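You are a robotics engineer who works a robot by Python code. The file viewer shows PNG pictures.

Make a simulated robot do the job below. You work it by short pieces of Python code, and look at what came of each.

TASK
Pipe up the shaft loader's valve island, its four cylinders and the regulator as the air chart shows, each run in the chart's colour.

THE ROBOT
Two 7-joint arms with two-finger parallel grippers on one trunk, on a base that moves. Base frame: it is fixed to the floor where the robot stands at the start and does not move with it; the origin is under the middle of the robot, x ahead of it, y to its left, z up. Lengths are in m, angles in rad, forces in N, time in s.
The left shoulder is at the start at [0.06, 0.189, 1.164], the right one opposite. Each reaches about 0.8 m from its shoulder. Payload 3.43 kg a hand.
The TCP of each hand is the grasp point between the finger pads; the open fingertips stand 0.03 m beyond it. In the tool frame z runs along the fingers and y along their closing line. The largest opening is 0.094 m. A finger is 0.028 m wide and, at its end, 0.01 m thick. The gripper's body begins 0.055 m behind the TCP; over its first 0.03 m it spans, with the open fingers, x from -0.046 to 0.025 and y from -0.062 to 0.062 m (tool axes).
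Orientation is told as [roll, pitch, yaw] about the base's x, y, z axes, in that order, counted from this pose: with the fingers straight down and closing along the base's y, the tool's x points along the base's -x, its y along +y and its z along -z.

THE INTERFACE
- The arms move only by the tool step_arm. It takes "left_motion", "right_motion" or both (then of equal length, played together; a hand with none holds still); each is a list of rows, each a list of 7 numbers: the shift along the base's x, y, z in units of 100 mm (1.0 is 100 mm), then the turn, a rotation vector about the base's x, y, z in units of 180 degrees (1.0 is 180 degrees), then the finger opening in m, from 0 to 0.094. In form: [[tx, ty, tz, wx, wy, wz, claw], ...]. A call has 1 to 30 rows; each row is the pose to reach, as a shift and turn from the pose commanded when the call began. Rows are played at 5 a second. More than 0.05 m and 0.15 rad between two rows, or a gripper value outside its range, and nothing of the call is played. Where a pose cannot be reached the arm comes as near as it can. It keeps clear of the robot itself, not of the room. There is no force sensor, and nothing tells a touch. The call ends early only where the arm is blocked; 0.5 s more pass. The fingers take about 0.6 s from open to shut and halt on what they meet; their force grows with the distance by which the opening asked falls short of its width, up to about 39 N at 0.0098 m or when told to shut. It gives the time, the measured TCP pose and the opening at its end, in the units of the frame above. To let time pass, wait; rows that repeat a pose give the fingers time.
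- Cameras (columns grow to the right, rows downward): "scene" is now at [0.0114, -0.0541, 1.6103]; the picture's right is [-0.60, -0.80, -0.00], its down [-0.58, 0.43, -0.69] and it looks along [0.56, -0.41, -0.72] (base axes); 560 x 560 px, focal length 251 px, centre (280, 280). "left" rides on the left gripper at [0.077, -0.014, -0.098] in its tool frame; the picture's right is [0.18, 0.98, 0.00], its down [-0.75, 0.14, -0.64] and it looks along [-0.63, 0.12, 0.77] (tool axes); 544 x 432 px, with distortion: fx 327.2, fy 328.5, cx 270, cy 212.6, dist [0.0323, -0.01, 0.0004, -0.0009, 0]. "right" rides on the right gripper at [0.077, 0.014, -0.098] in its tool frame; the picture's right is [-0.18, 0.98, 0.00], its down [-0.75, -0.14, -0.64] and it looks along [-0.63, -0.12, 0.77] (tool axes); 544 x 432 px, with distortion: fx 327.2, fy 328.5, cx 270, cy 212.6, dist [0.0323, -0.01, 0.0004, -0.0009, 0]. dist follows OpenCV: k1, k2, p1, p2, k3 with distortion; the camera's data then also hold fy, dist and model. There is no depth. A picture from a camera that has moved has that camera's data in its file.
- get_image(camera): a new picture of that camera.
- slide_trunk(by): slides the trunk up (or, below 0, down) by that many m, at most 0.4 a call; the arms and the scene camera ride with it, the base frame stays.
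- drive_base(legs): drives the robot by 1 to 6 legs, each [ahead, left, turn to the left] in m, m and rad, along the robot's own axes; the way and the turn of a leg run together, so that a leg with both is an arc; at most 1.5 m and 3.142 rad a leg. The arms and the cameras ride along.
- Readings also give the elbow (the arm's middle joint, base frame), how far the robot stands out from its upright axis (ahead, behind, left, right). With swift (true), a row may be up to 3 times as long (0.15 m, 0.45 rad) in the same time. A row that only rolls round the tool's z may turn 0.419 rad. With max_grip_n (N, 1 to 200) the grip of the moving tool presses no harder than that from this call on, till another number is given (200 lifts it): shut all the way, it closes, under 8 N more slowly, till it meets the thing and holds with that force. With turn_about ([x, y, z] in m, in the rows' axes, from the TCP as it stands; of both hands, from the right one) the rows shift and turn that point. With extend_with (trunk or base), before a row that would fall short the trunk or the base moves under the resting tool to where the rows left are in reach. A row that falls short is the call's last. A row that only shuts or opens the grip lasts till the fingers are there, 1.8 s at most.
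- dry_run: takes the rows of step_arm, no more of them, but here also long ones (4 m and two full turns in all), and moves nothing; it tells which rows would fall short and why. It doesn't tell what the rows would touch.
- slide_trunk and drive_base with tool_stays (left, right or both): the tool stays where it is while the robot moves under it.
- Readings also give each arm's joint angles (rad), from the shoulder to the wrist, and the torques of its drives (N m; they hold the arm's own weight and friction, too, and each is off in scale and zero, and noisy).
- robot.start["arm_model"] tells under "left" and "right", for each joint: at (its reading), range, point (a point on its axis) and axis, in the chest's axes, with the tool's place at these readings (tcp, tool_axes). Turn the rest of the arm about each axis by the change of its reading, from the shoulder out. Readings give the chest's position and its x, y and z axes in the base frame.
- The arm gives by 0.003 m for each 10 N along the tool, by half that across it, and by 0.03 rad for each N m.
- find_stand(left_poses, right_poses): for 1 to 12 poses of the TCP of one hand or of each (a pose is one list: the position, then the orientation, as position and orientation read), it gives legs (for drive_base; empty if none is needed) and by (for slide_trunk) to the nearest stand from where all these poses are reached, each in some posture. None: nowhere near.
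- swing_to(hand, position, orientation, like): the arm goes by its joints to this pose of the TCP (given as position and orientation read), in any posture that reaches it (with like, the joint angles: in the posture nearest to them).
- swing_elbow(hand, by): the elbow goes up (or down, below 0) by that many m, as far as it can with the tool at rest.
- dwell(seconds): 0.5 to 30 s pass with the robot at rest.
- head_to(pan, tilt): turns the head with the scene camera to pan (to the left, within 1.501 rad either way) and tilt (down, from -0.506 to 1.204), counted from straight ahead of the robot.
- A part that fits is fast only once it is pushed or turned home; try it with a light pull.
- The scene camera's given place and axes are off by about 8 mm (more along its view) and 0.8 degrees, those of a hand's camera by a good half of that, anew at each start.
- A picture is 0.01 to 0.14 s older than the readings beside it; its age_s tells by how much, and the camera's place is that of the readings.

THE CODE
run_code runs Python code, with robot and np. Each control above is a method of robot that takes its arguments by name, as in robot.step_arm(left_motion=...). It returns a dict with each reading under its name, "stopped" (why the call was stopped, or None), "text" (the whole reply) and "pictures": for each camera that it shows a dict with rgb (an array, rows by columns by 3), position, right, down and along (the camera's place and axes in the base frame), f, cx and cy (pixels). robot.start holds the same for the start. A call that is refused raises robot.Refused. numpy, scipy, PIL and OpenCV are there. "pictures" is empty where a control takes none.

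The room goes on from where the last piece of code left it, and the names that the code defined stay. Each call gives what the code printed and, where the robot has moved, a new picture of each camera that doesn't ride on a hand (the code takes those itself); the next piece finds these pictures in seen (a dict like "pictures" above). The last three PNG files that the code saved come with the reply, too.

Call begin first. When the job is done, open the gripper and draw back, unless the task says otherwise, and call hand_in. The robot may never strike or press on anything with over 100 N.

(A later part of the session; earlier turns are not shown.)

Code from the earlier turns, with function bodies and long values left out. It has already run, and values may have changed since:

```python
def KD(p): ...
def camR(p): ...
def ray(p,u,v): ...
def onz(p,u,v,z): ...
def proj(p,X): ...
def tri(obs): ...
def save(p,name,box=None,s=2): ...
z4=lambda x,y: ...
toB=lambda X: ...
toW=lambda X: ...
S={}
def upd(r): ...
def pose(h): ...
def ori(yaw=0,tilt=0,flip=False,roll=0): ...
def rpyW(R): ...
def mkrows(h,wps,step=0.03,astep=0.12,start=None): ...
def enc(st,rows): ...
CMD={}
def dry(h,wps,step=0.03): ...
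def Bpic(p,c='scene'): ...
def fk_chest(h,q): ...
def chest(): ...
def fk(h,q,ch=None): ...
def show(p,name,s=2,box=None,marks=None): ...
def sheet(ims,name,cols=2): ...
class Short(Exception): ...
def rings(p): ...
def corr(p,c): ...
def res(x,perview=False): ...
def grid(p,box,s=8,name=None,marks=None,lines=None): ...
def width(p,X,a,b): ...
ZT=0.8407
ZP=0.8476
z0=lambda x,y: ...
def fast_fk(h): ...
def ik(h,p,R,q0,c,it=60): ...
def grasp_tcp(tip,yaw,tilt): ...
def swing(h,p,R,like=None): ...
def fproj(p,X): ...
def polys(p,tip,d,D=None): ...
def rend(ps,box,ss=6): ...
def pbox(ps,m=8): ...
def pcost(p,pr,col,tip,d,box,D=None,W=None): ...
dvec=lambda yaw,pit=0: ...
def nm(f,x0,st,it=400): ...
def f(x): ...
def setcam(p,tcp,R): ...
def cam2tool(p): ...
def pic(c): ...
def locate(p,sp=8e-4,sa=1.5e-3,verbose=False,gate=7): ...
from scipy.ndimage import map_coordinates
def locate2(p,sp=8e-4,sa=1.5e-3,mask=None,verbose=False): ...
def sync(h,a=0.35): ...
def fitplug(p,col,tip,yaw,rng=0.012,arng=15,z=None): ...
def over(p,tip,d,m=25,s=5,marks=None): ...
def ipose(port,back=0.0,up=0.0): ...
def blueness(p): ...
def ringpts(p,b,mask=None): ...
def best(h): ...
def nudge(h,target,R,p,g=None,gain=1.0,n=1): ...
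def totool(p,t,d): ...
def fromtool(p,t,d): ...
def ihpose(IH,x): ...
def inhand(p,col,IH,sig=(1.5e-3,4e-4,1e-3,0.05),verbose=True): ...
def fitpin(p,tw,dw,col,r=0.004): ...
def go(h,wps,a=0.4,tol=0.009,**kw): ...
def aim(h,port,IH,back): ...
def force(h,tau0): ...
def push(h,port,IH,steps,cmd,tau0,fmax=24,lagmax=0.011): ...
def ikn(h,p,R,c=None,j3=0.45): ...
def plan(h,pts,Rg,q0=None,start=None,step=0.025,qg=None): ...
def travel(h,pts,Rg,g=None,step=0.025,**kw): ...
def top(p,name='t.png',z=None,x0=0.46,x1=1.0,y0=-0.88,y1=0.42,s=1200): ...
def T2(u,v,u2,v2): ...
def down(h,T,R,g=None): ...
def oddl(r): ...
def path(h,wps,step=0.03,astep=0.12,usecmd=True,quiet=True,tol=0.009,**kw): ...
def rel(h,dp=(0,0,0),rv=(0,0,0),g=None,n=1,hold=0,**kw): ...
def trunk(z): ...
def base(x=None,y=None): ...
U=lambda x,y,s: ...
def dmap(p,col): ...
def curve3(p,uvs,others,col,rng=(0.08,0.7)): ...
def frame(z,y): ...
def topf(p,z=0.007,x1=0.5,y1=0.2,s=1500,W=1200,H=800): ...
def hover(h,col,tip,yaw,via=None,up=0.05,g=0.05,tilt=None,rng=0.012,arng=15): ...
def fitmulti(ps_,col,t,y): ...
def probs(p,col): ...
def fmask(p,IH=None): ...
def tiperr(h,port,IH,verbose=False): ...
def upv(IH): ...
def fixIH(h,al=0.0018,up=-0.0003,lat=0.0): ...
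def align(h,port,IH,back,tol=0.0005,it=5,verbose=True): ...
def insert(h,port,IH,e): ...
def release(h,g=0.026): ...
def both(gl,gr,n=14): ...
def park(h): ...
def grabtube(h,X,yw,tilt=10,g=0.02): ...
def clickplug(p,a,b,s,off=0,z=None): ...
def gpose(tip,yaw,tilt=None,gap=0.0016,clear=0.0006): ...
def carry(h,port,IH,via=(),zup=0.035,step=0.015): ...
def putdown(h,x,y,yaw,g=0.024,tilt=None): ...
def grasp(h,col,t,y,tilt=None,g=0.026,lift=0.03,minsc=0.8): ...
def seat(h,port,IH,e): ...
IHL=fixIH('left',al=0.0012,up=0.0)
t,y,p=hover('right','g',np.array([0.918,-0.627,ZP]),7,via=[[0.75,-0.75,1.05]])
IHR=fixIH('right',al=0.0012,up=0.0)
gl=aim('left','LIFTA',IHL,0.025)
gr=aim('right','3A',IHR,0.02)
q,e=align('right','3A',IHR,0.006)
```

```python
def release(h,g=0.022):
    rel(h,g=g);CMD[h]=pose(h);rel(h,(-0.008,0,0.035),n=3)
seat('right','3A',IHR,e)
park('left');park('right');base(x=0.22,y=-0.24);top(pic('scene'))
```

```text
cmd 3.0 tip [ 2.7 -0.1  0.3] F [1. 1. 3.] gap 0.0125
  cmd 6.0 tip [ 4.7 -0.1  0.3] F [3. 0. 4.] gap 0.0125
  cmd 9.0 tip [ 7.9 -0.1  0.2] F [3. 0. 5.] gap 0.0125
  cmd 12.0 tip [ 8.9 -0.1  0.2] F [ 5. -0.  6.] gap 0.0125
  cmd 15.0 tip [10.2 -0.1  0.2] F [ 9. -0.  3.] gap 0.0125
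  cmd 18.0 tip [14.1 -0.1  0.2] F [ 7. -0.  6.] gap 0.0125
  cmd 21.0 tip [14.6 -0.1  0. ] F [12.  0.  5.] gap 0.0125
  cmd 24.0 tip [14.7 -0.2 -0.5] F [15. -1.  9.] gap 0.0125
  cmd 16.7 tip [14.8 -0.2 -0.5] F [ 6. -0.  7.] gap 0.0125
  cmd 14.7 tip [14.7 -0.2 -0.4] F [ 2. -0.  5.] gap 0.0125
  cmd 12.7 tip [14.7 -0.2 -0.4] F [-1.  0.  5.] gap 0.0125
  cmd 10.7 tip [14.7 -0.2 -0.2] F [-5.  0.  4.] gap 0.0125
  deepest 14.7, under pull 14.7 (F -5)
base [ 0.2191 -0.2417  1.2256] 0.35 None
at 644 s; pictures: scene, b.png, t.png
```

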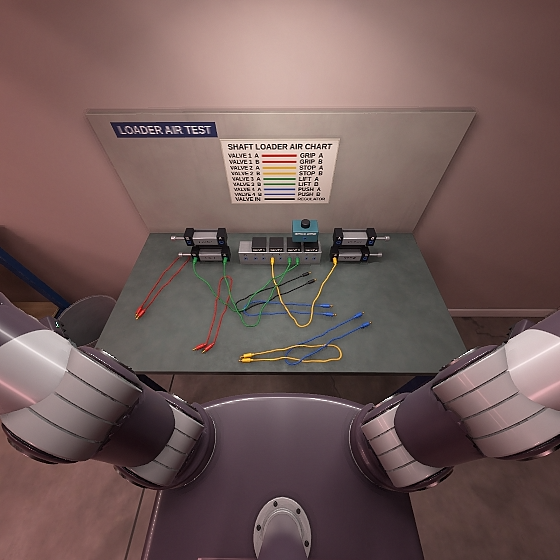

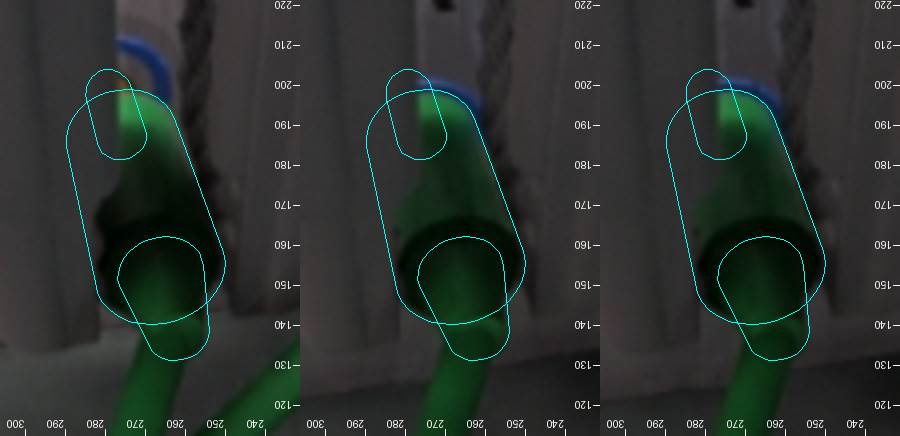

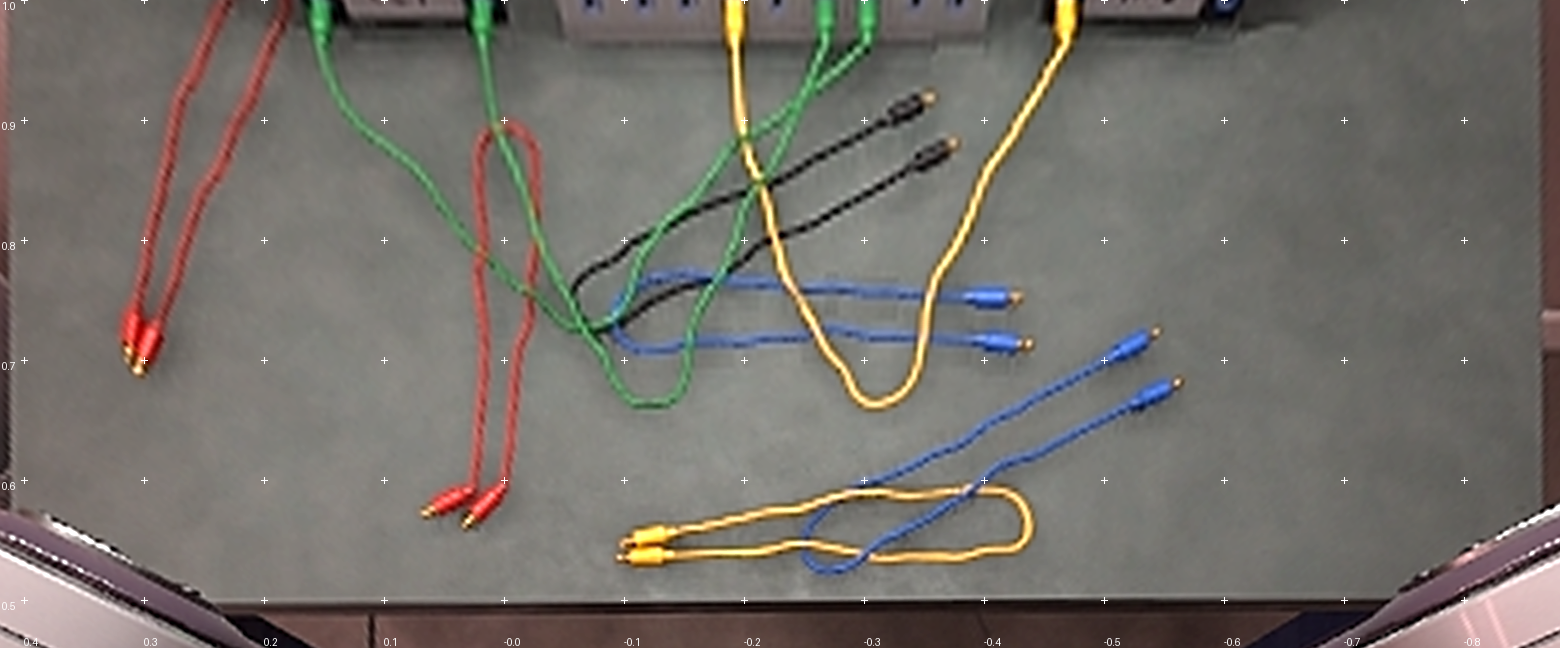

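```python
h='left';R=ori(-80,8)
travel(h,[[0.56,0.0,1.02],[0.567,-0.17,0.925]],R,g=0.05);print(S['left_joint angles'])
p=best(h);show(p,'a.png',2,marks=fproj(p,np.array([[0.567,-0.17,ZT+.003],[0.572,-0.19,ZT+.003]])))
```

```text
[-0.311, 0.253, 1.091, 1.557, 0.602, 0.213, -1.679]
at 649 s; pictures: scene, a.png
```

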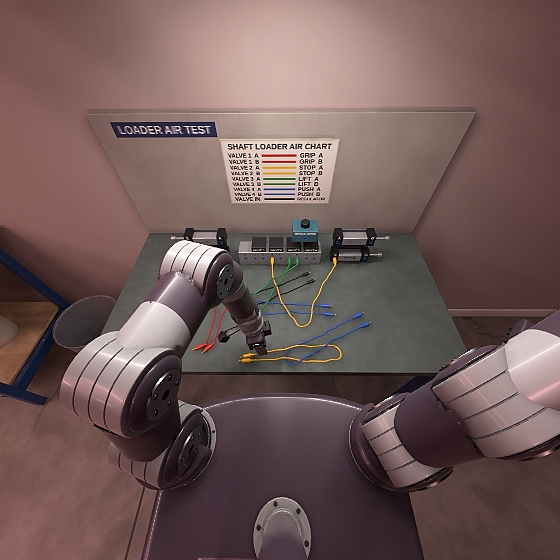

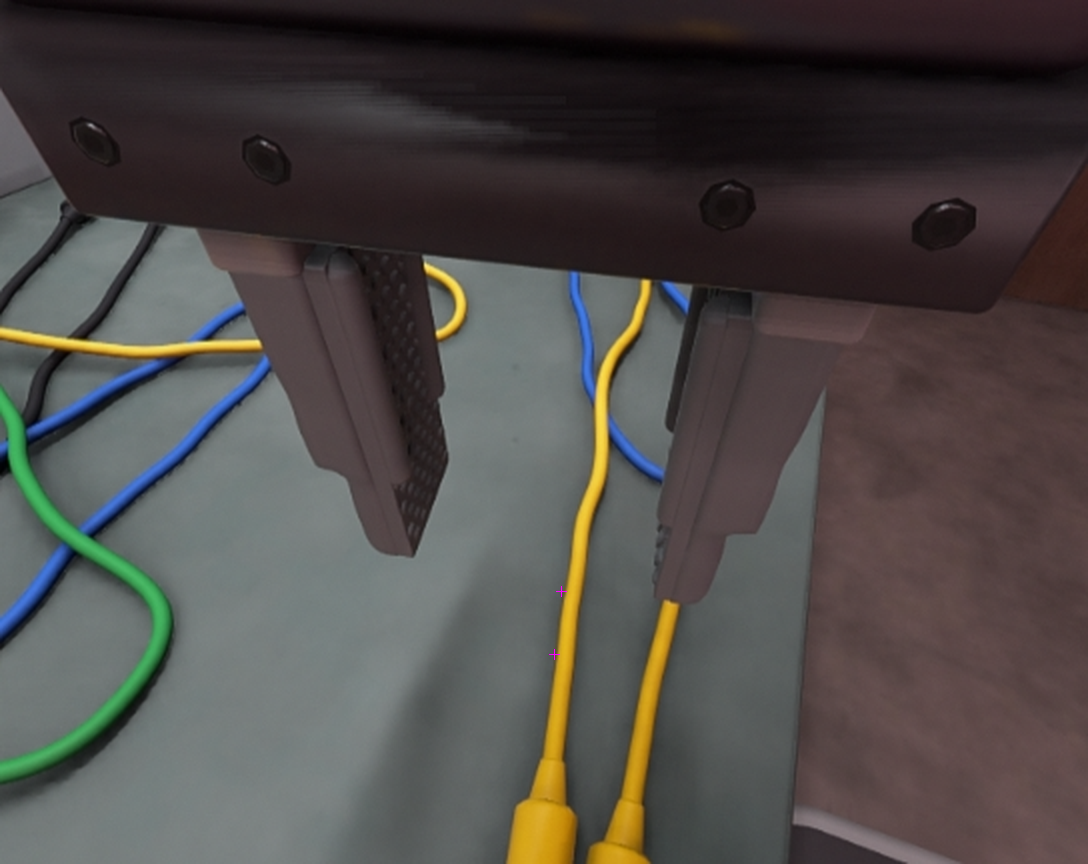

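```python
A=onz(p,*U(576,575,2),0.8445);B=onz(p,*U(566,645,2),0.8455);yw=np.degrees(np.arctan2(*(A-B)[1::-1]));print(A,B,yw)
T,R=grabtube(h,(A+B)/2,yw,6,g=0.014)
go(h,[(T+[0.038,-0.008,0.002],ori(yw-18,6))],step=0.006)
rel(h,g=0.016);rel(h,(0,0,0.05),n=4)
travel(h,[[0.58,-0.08,0.97]],ori(-85,0),g=0.07);b=pic('left');show(b,'a.png',2)
```

```text
[ 0.5698 -0.1966  0.8445] [ 0.5649 -0.1729  0.8455] -78.2173617698727
gap 0.0039
at 658 s; pictures: scene, a.png
```

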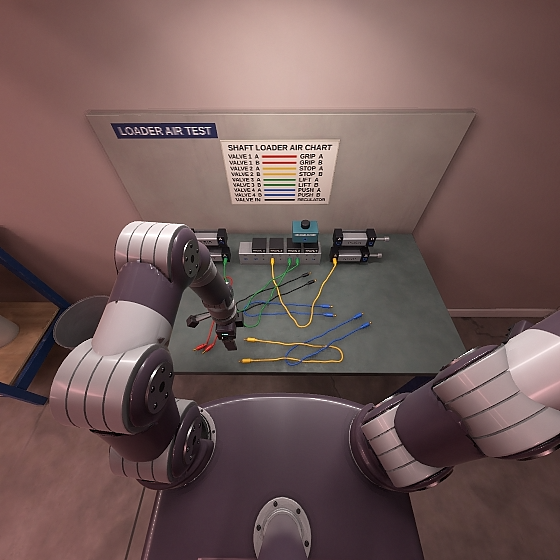

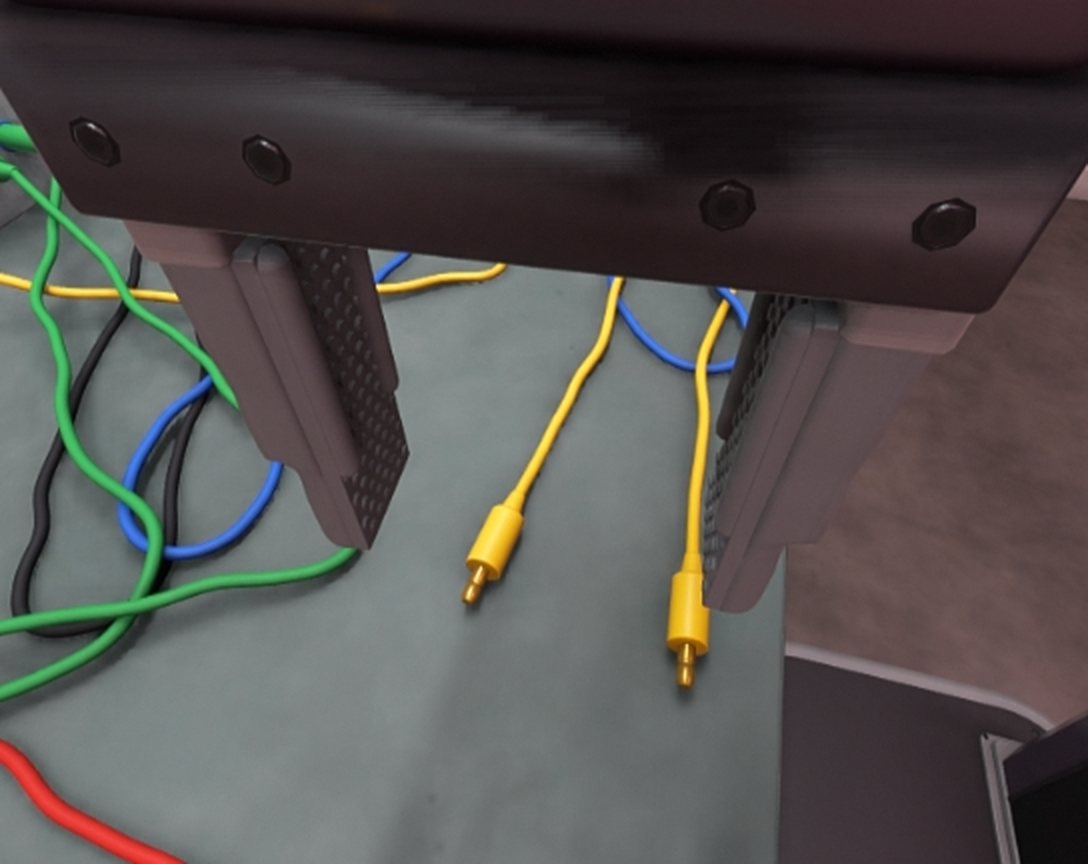

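```python
Yb=clickplug(b,(685,687),(692,555),2);Ya=clickplug(b,(468,604),(519,494),2);print(Ya,Yb)
print(ikn('left',*gpose(*Yb)),ikn('right',*gpose(*Ya)))
travel('left',[[0.6,-0.08,1.0]],ori(10,-8),g=0.05)
t,y,p=hover('left','y',*Yb)
p=grasp('left','y',t,y);IHL=fixIH('left',al=0.0012,up=0.0)
travel('left',[[0.56,-0.02,0.915],[0.62,0.10,0.96]],ori(30,0),step=0.012)
top(pic('scene'),y0=-0.7,y1=0.3)
```

```text
(array([ 0.6131, -0.0988,  0.8476]), 85.71970291940204) (array([ 0.5343, -0.09  ,  0.8476]), 94.34374496583771)
(array([-0.5354,  0.6212,  0.9099,  1.5361, -0.8238,  0.4319,  2.9937]), True) (array([-0.5775,  0.6626,  1.0496,  1.0248,  1.0911,  0.3437, -1.9475]), True)
hover [ 0.5331 -0.0932  0.8476] 93.7 0.96 [-0.543, 0.304, 1.121, 1.484, -0.634, 0.55, 2.779]
  fit [ 0.5333 -0.0937  0.8476] 93.9 0.96 hand-goal mm [-0.7  0.7 22.4]
  fit [ 0.5353 -0.0948  0.8476] 93.9 0.93 hand-goal mm [-0.4  1.1  1.2]
  fit [ 0.5341 -0.0926  0.8476] 93.5 0.95 hand-goal mm [ 0.8 -1.7  0.3]
  fit [ 0.5329 -0.0912  0.8476] 93.8 0.96 hand-goal mm [-0.  -2.2  0.1]
  gap 0.0127 0.0127 IH [-29.1633   0.      40.8094] lat 0.0
at 675 s; pictures: scene, a.png, b.png, t.png
```

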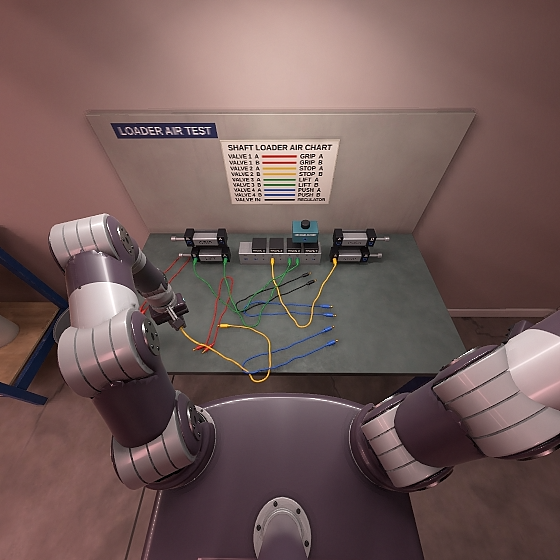

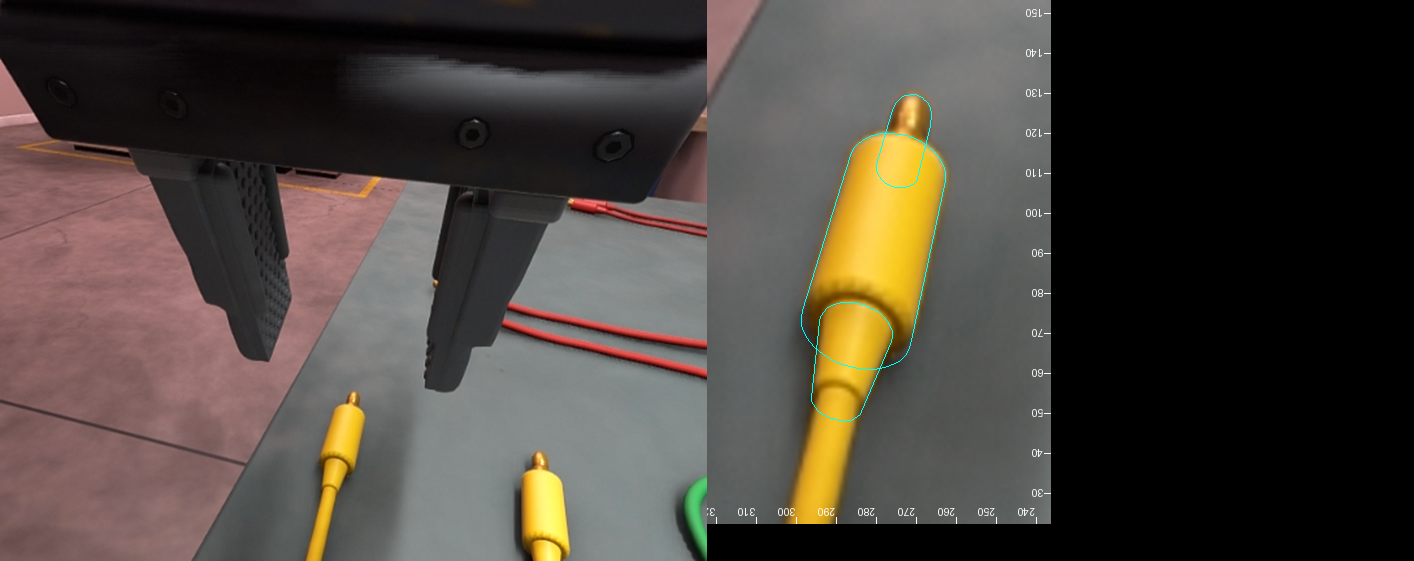

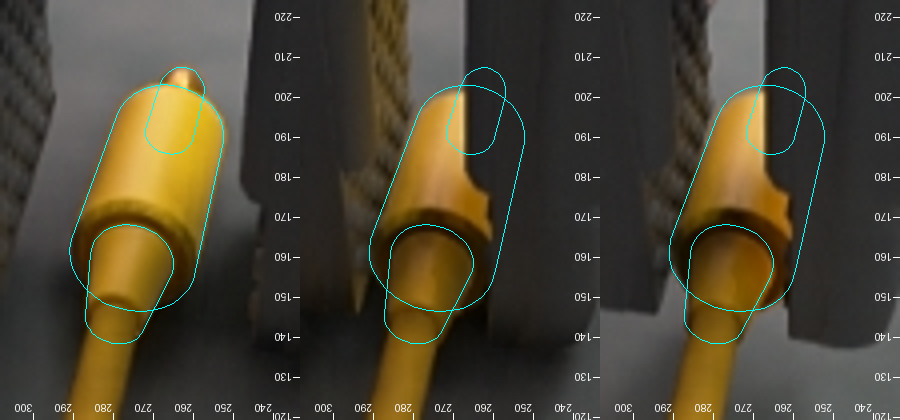

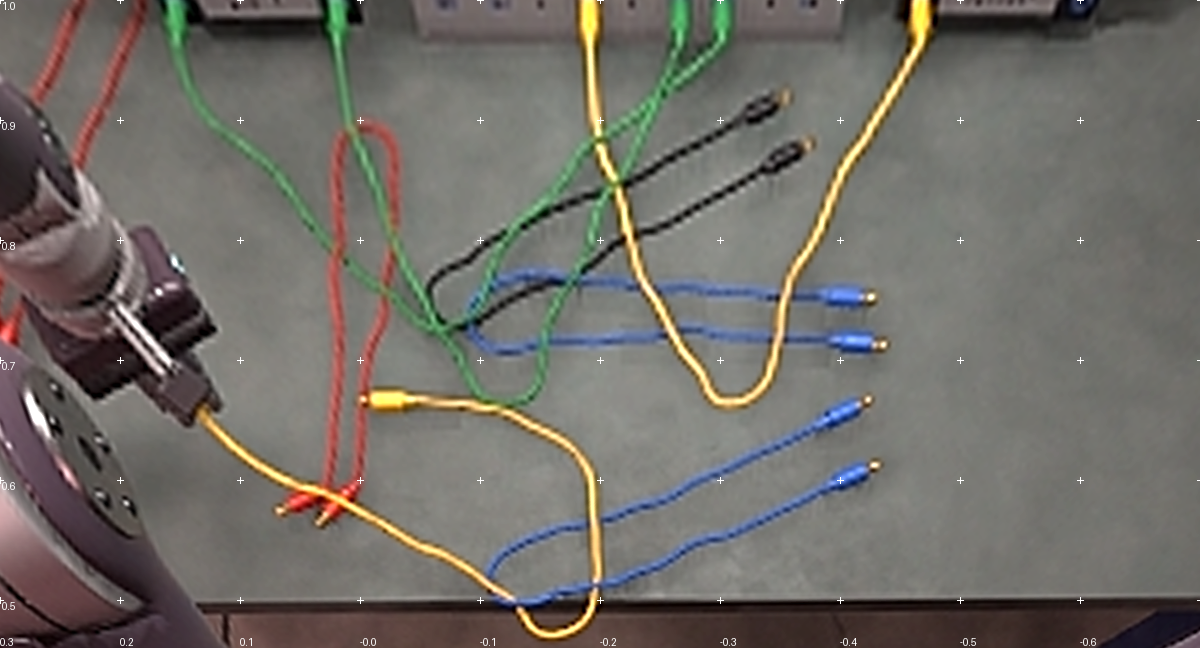

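```python
go('left',[([0.625,0.115,0.965],ori(10,0,roll=-15))],step=0.008)
A=(np.array([0.668,0.0,ZP]),90);print(ikn('right',*gpose(*A)))
t,y,p=hover('right','y',*A,via=[[0.6,-0.35,1.08],[0.66,-0.12,1.0]],rng=0.02)
```

```text
(array([-0.6731,  1.153 ,  0.4374,  0.8932,  0.6563,  0.5031, -1.4538]), True)
hover [ 0.6787 -0.0269  0.8476] 205.1 0.96 [-0.667, 0.998, 0.456, 0.981, 0.607, 0.539, -1.398]
at 685 s; pictures: scene, a.png
```

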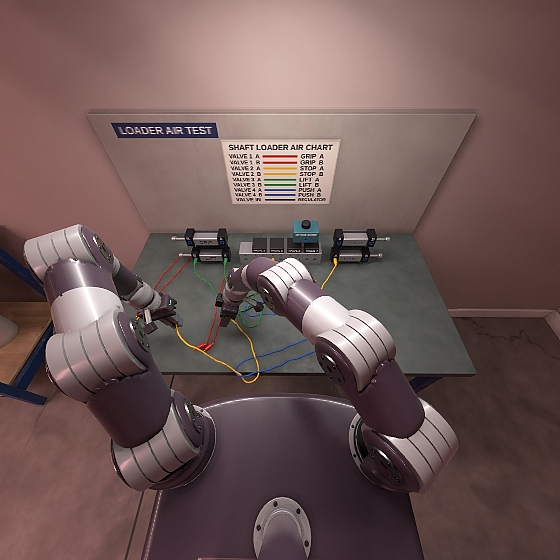

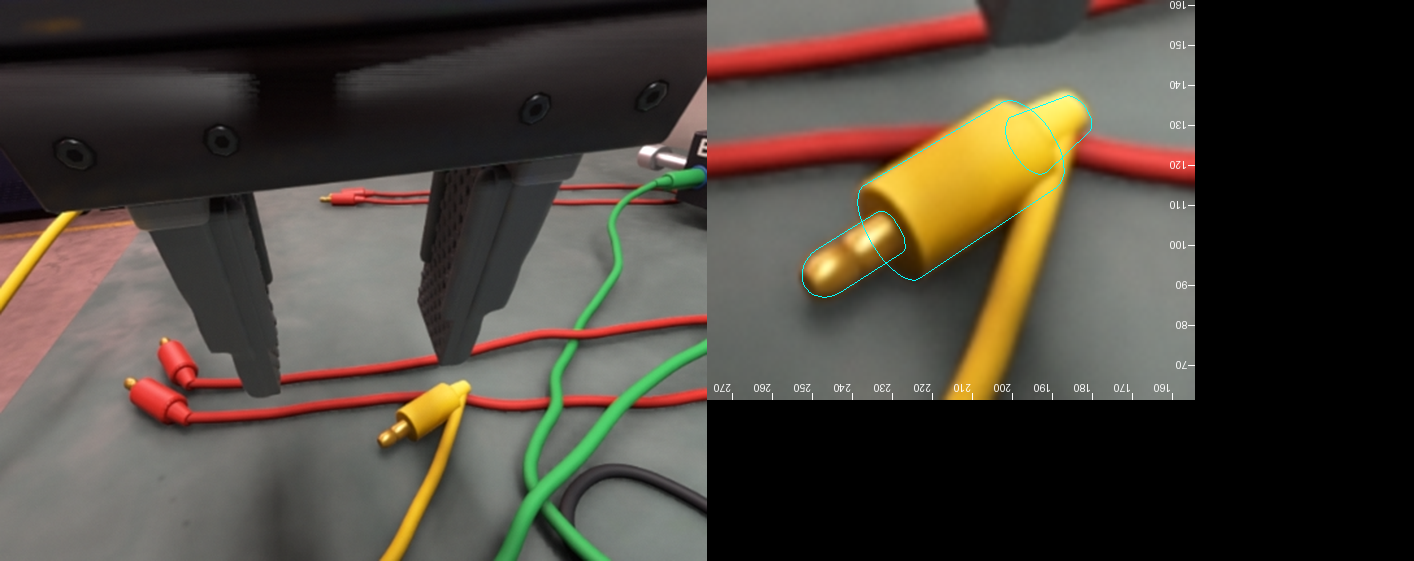

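```python
travel('right',[[0.66,-0.13,0.96]],ori(70,5),g=0.06);a=best('right')
travel('right',[[0.62,-0.25,1.0]],ori(120,5),g=0.08);b=best('right')
sheet([show(a,None,1.5),show(b,None,1.5)],'a.png')
```

```text
at 690 s; pictures: scene, a.png
```

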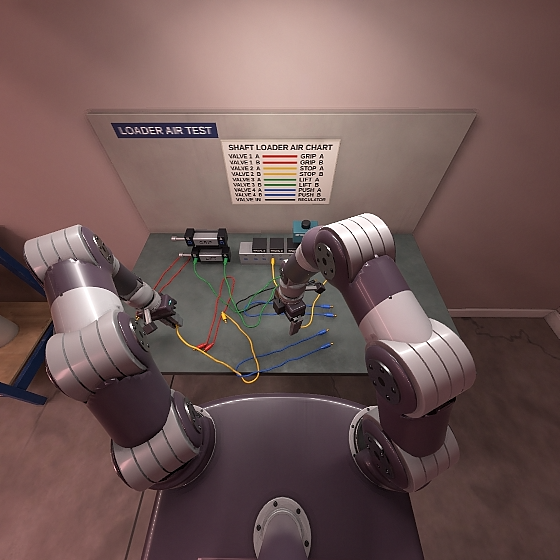

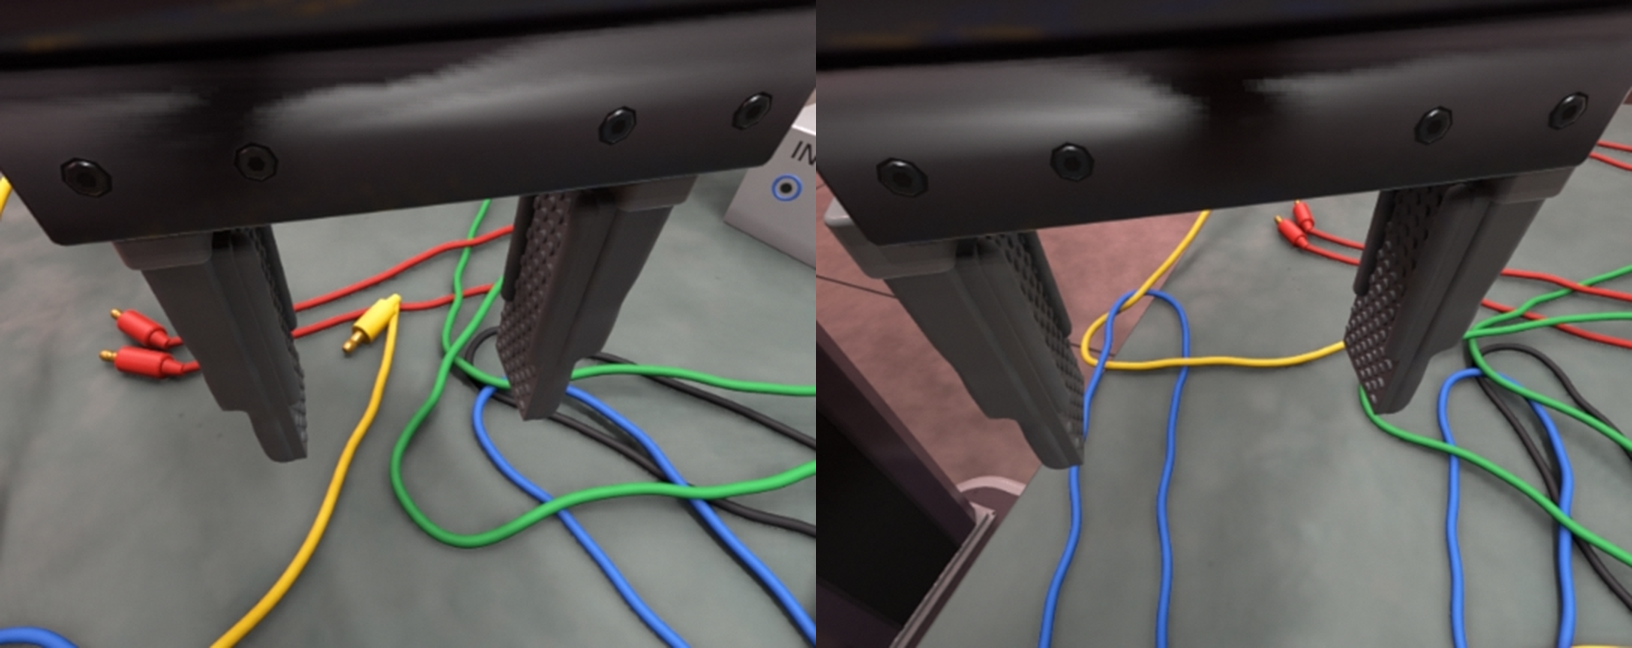

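```python
A=onz(a,*U(340,472,1.5),0.8445);B=onz(a,*U(305,555,1.5),0.8445);yw=np.degrees(np.arctan2(*(A-B)[1::-1]));print(A,B,yw)
travel('right',[[*((A+B)/2)[:2],0.93]],ori(yw,6),g=0.016)
T,R=grabtube('right',(A+B)/2,yw,6,g=0.016)
rel('right',(0,0,0.02),n=2)
both(([0.70,0.125,0.955],ori(10,0,roll=-10)),(T+[0.08,0.0,0.035],R),14)
top(pic('scene'),y0=-0.7,y1=0.3)
```

```text
[ 0.6451 -0.0908  0.8445] [ 0.618  -0.1163  0.8445] 43.281527876931385
gap 0.0042
at 701 s; pictures: scene, t.png
```

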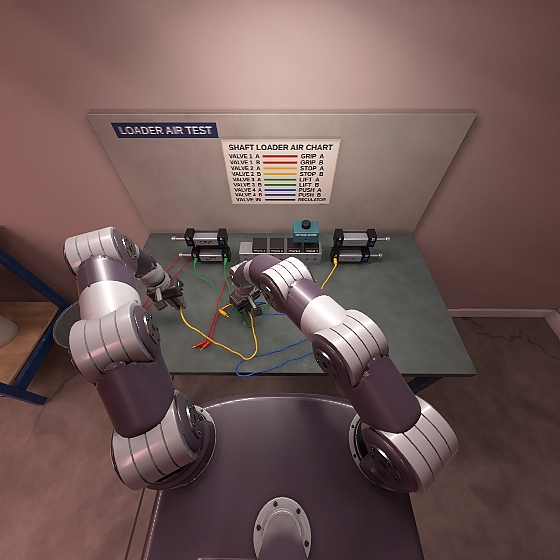

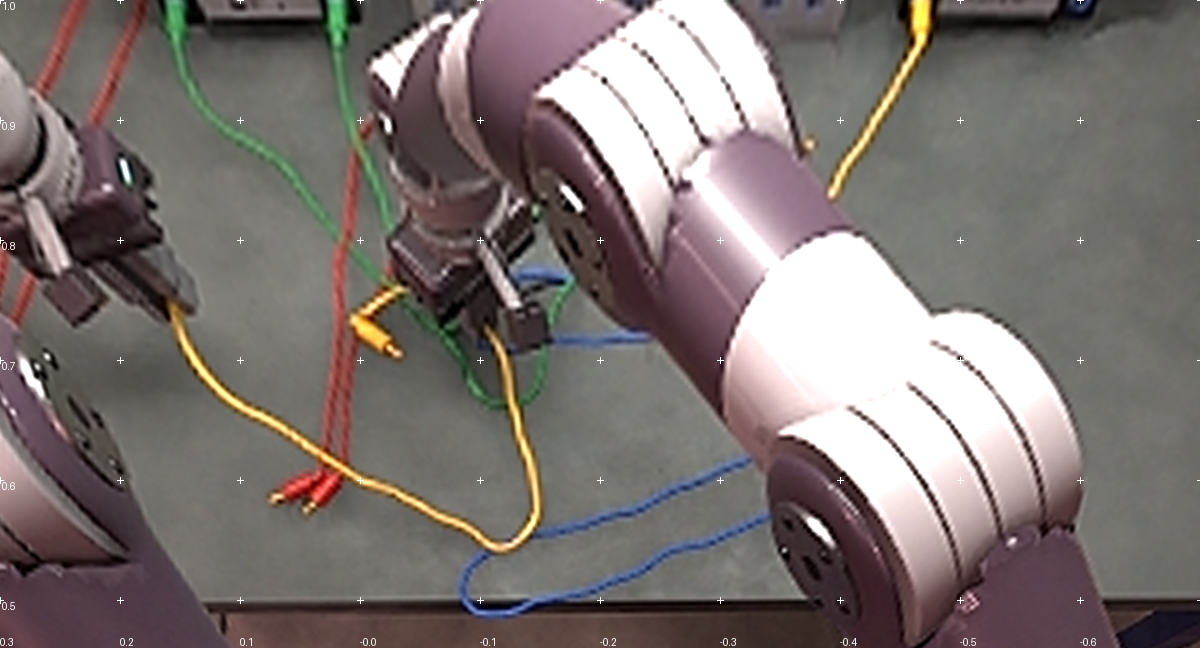

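```python
both(([0.72,0.09,1.06],ori(0,8)),([0.71,-0.15,1.04],ori(20,8)),12)
both(([0.72,0.03,1.16],ori(0,18)),([0.72,-0.35,1.16],ori(0,15)),14);s1=pic('scene')
base(x=0.27,y=-0.50);upd(robot.dwell(seconds=1))
print(pose('left')[0],pose('right')[0],S['left_finger_gap'],S['right_finger_gap'])
show(pic('right'),'a.png',1.3)
```

```text
base [ 0.2699 -0.499   1.2291] 0.23 None
[ 0.7685 -0.2313  1.16  ] [ 0.7674 -0.6128  1.1615] 0.0127 0.0041
at 711 s; pictures: scene, a.png
```

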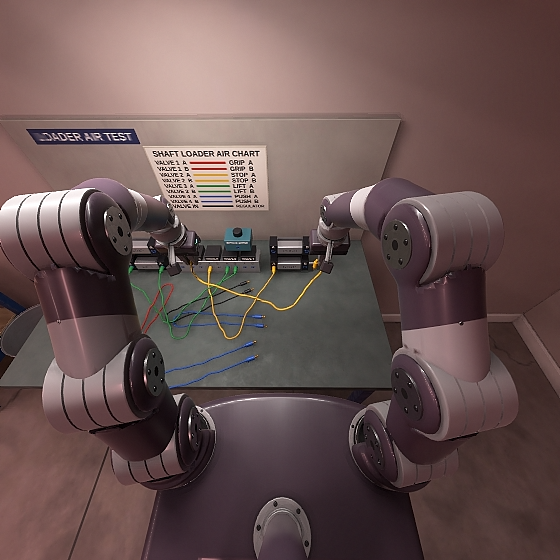

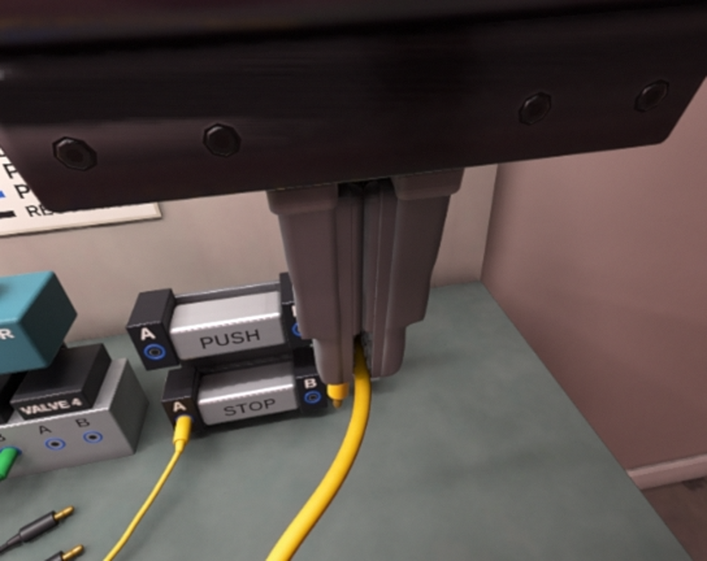

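```python
both(([0.84,-0.26,1.08],ori(0,22)),([0.82,-0.69,1.0],ori(-15,8)),12)
both(([0.85,-0.26,1.04],ori(0,22)),([0.815,-0.69,0.93],ori(-15,6)),10);a=pic('right')
both(([0.85,-0.26,1.02],ori(0,22)),([0.77,-0.675,0.89],ori(-15,6)),8)
both(([0.85,-0.26,1.02],ori(0,22)),([0.725,-0.66,0.876],ori(-15,6)),8);b=pic('right')
rel('right',g=0.02);rel('right',(0,0,0.07),n=5,g=0.02);rel('right',g=0.07);c=best('right')
sheet([show(a,None,1),show(b,None,1),show(c,None,1)],'a.png',3)
```

```text
at 731 s; pictures: scene, a.png
```

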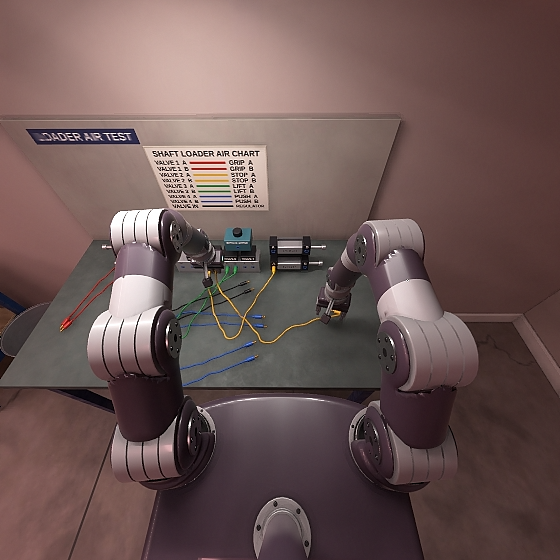

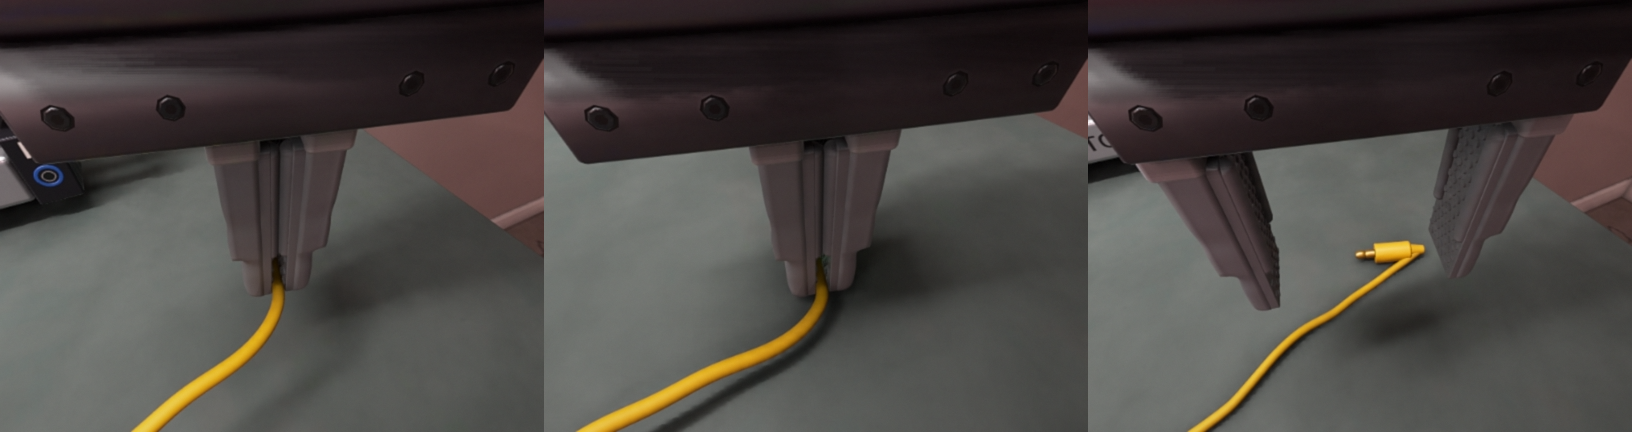

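```python
rel('right',(0,0,0.05),n=3)
def approach(h,port,IH,via=(),step=0.015):
    T,R=aim(h,port,IH,0.018)
    travel(h,[*via,T+[-0.02,0,0.045]],R,step=step);go(h,[(T+[0,0,0.015],R)],step=0.012)
    print('  q',S[h+'_joint angles'],'gap',S[h+'_finger_gap'])
    q,e=align(h,port,IH,0.006)
    sheet([show(q,None,1.2),over(q,*fromtool(q,*IH),s=4)],'a.png');return q,e
q,e=approach('left','2B',IHL)
```

```text
q [0.157, 1.105, 0.295, 1.019, 0.183, 0.346, -0.325] gap 0.0127
  align 0 [-19.   -0.6  14.7] dir [-0.1 -0.1] {'IN': 40, '1A': 40, '1B': 40, '3B': 11, '4A': 40, '4B': 16}
  align 1 [-5.5 -0.   0.1] dir [-0.   0.2] {'IN': 40, '1A': 40, '1B': 40, '3B': 10, '4A': 40}
at 737 s; pictures: scene, a.png
```

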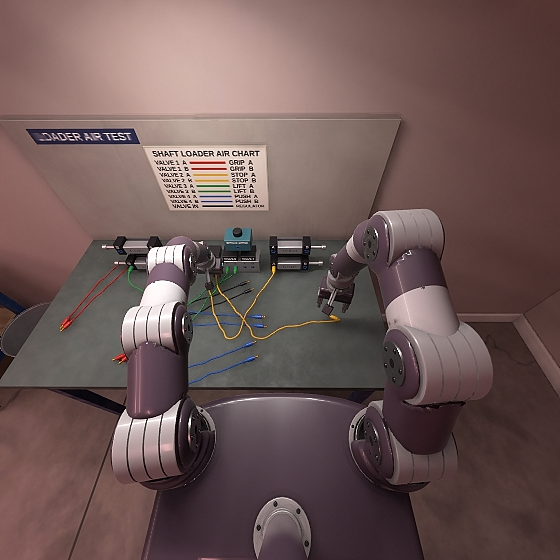

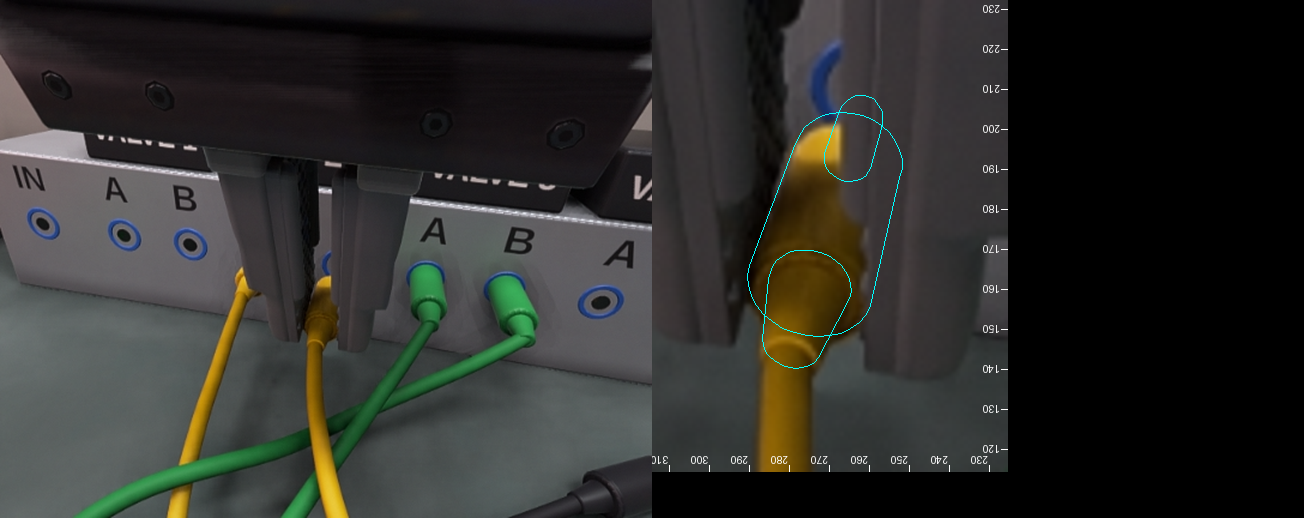

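```python
def edgeoff(p,col,IH):
    "rows by which the model's barrel front lies beyond the seen one"
    us=range(269,275) if p['cam']=='left' else range(270,276)
    im=p['rgb'].astype(float);ps=polys(p,*fromtool(p,*IH));box=np.array([250,170,300,230]);m=rend(ps[1:],box,8);out=[]
    for u in us:
        vm=170-0.5+np.nonzero(m[:,u-250]>0.5)[0].min()+m[np.nonzero(m[:,u-250]>0.5)[0].min():,u-250].sum()
        vs=np.arange(int(vm)-7,int(vm)+6);c=im[vs,u]
        if col=='k': f=-c.mean(1)
        else: f={'y':np.minimum(c[:,0],c[:,1])-c[:,2],'g':c[:,1]-np.maximum(c[:,0],c[:,2]),'r':c[:,0]-np.maximum(c[:,1],c[:,2]),'b':c[:,2]-np.maximum(c[:,0],c[:,1])}[col]
        g=-np.diff(f);i=g.argmax();w=np.clip(g[max(0,i-2):i+3],0,None);out.append(vm-((vs[:-1]+.5)[max(0,i-2):i+3]@w)/w.sum())
    return np.array(out)
def edgefix(p,col,IH,want=0.6):
    o=edgeoff(p,col,IH);d=np.median(o)-want;print('  edge px',o.round(1))
    return (IH[0]-d*0.00045*IH[1]-d*0.00024*upv(IH),IH[1])
IHL=edgefix(q,'y',IHL);print(edgeoff(q,'y',IHL).round(1),IHL[0])
q,e=align('left','2B',IHL,0.005)
seat('left','2B',IHL,e)
park('left');top(pic('scene'),y0=-0.9,y1=0.1)
```

```text
edge px [2.8 2.7 2.8 2.7 2.6 2.8]
[1.  0.9 1.1 1.  1.  1.2] [-0.0292  0.      0.0414]
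  align 0 [-6.4  0.1 -0.2] dir [-0.   0.2] {'IN': 40, '1A': 40, '1B': 40, '4A': 40}
  cmd 3.0 tip [ 3.2 -0.8 -0.6] F [-0.  1.  1.] gap 0.0127
  cmd 6.0 tip [ 4.6 -0.2 -0.3] F [ 2. -2.  2.] gap 0.0127
  cmd 9.0 tip [ 7.5 -0.2 -0.3] F [ 2. -0.  3.] gap 0.0127
  cmd 12.0 tip [ 8.9 -0.2 -0.4] F [3. 0. 3.] gap 0.0127
  cmd 15.0 tip [10.3 -0.2 -0.4] F [7. 0. 2.] gap 0.0127
  cmd 18.0 tip [13.6 -0.2 -0.4] F [7. 0. 1.] gap 0.0127
  cmd 21.0 tip [15.4 -0.1 -0.4] F [8. 0. 4.] gap 0.0127
  cmd 24.0 tip [15.4 -0.1 -0.6] F [12. -0.  4.] gap 0.0127
  cmd 27.0 tip [15.4 -0.  -0.9] F [18. -1.  3.] gap 0.0127
  cmd 17.4 tip [15.4 -0.1 -0.8] F [4. 0. 3.] gap 0.0127
  cmd 15.4 tip [15.4 -0.1 -0.7] F [ 0. -1.  4.] gap 0.0127
  cmd 13.4 tip [15.4 -0.1 -0.6] F [-3. -1.  2.] gap 0.0127
  cmd 11.4 tip [15.3 -0.1 -0.5] F [-8. -0.  3.] gap 0.0127
  deepest 15.4, under pull 15.3 (F -8)
at 751 s; pictures: scene, b.png, t.png
```

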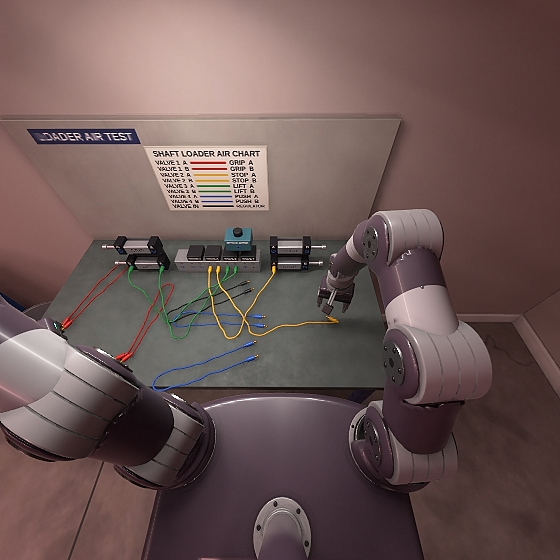

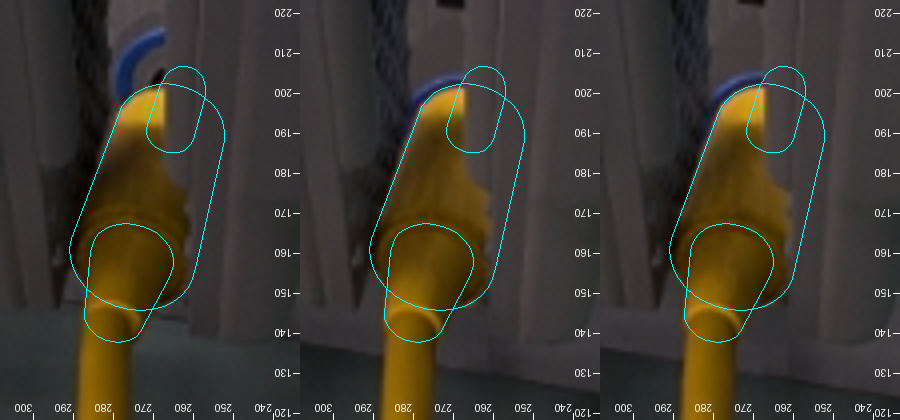

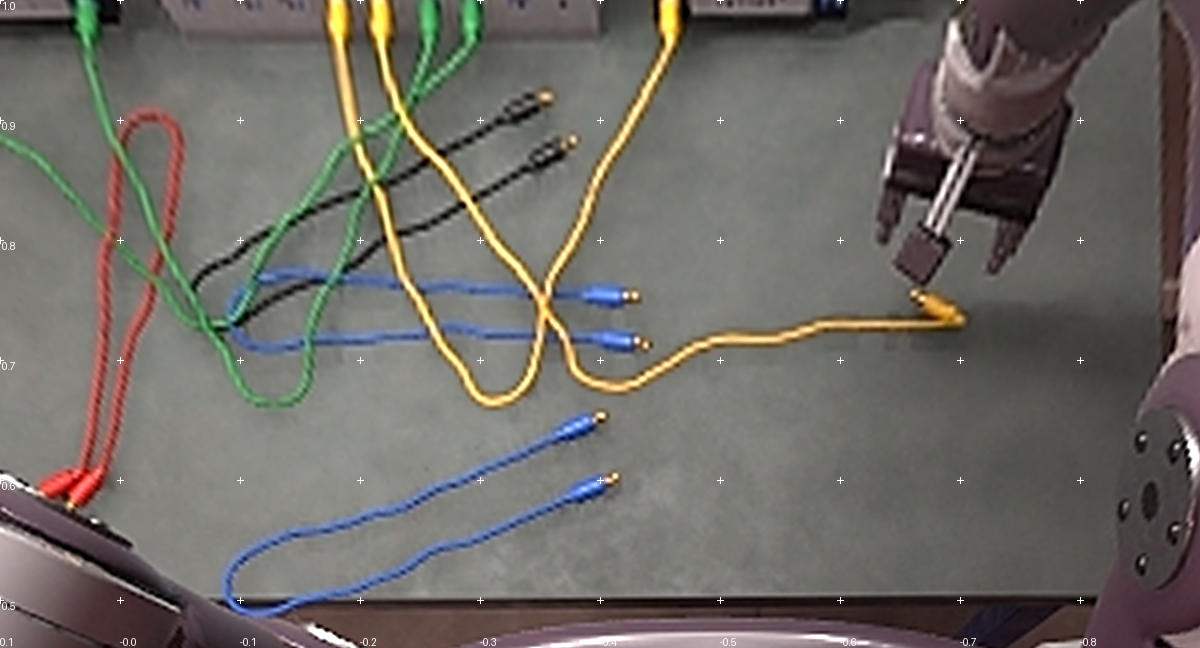

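```python
h='right';R=ori(-88,6)
travel(h,[[0.73,-0.62,0.93]],R,g=0.04);p=best(h)
c_,b_=probs(p,'y');Xs=np.array([[x,y_,0.8435] for y_ in(-0.605,-0.635) for x in np.arange(0.715,0.745,0.0005)]).reshape(2,-1,3)
AB=[ (X*w[:,None]).sum(0)/w.sum() for X in Xs for w in [map_coordinates(c_,fproj(p,X)[:,::-1].T,order=1)]]
yw=np.degrees(np.arctan2(*(AB[1]-AB[0])[1::-1]));print(AB,yw);show(p,'b.png',1.2,marks=fproj(p,np.array(AB)))
T,R=grabtube(h,(AB[0]+AB[1])/2,yw,6,g=0.016)
go(h,[(T+[0,-0.01,0.03],R),(T+[0,-0.05,0.075],R)],step=0.01);upd(robot.dwell(seconds=1.5));s1=pic('scene')
go(h,[(T+[0,-0.045,0.05],R),(T+[0,-0.015,0.02],R),(T+[0,0.015,0.001],R)],step=0.005)
rel(h,g=0.012);rel(h,(0,0,0.06),n=5);rel(h,g=0.06);c=best(h)
sheet([show(s1,None,5,(280,270,400,360)),show(c,None,1.3)],'a.png')
```

```text
[array([ 0.7317, -0.605 ,  0.8435]), array([ 0.7312, -0.635 ,  0.8435])] -90.92601992147918
gap 0.0039
at 768 s; pictures: scene, b.png, a.png
```

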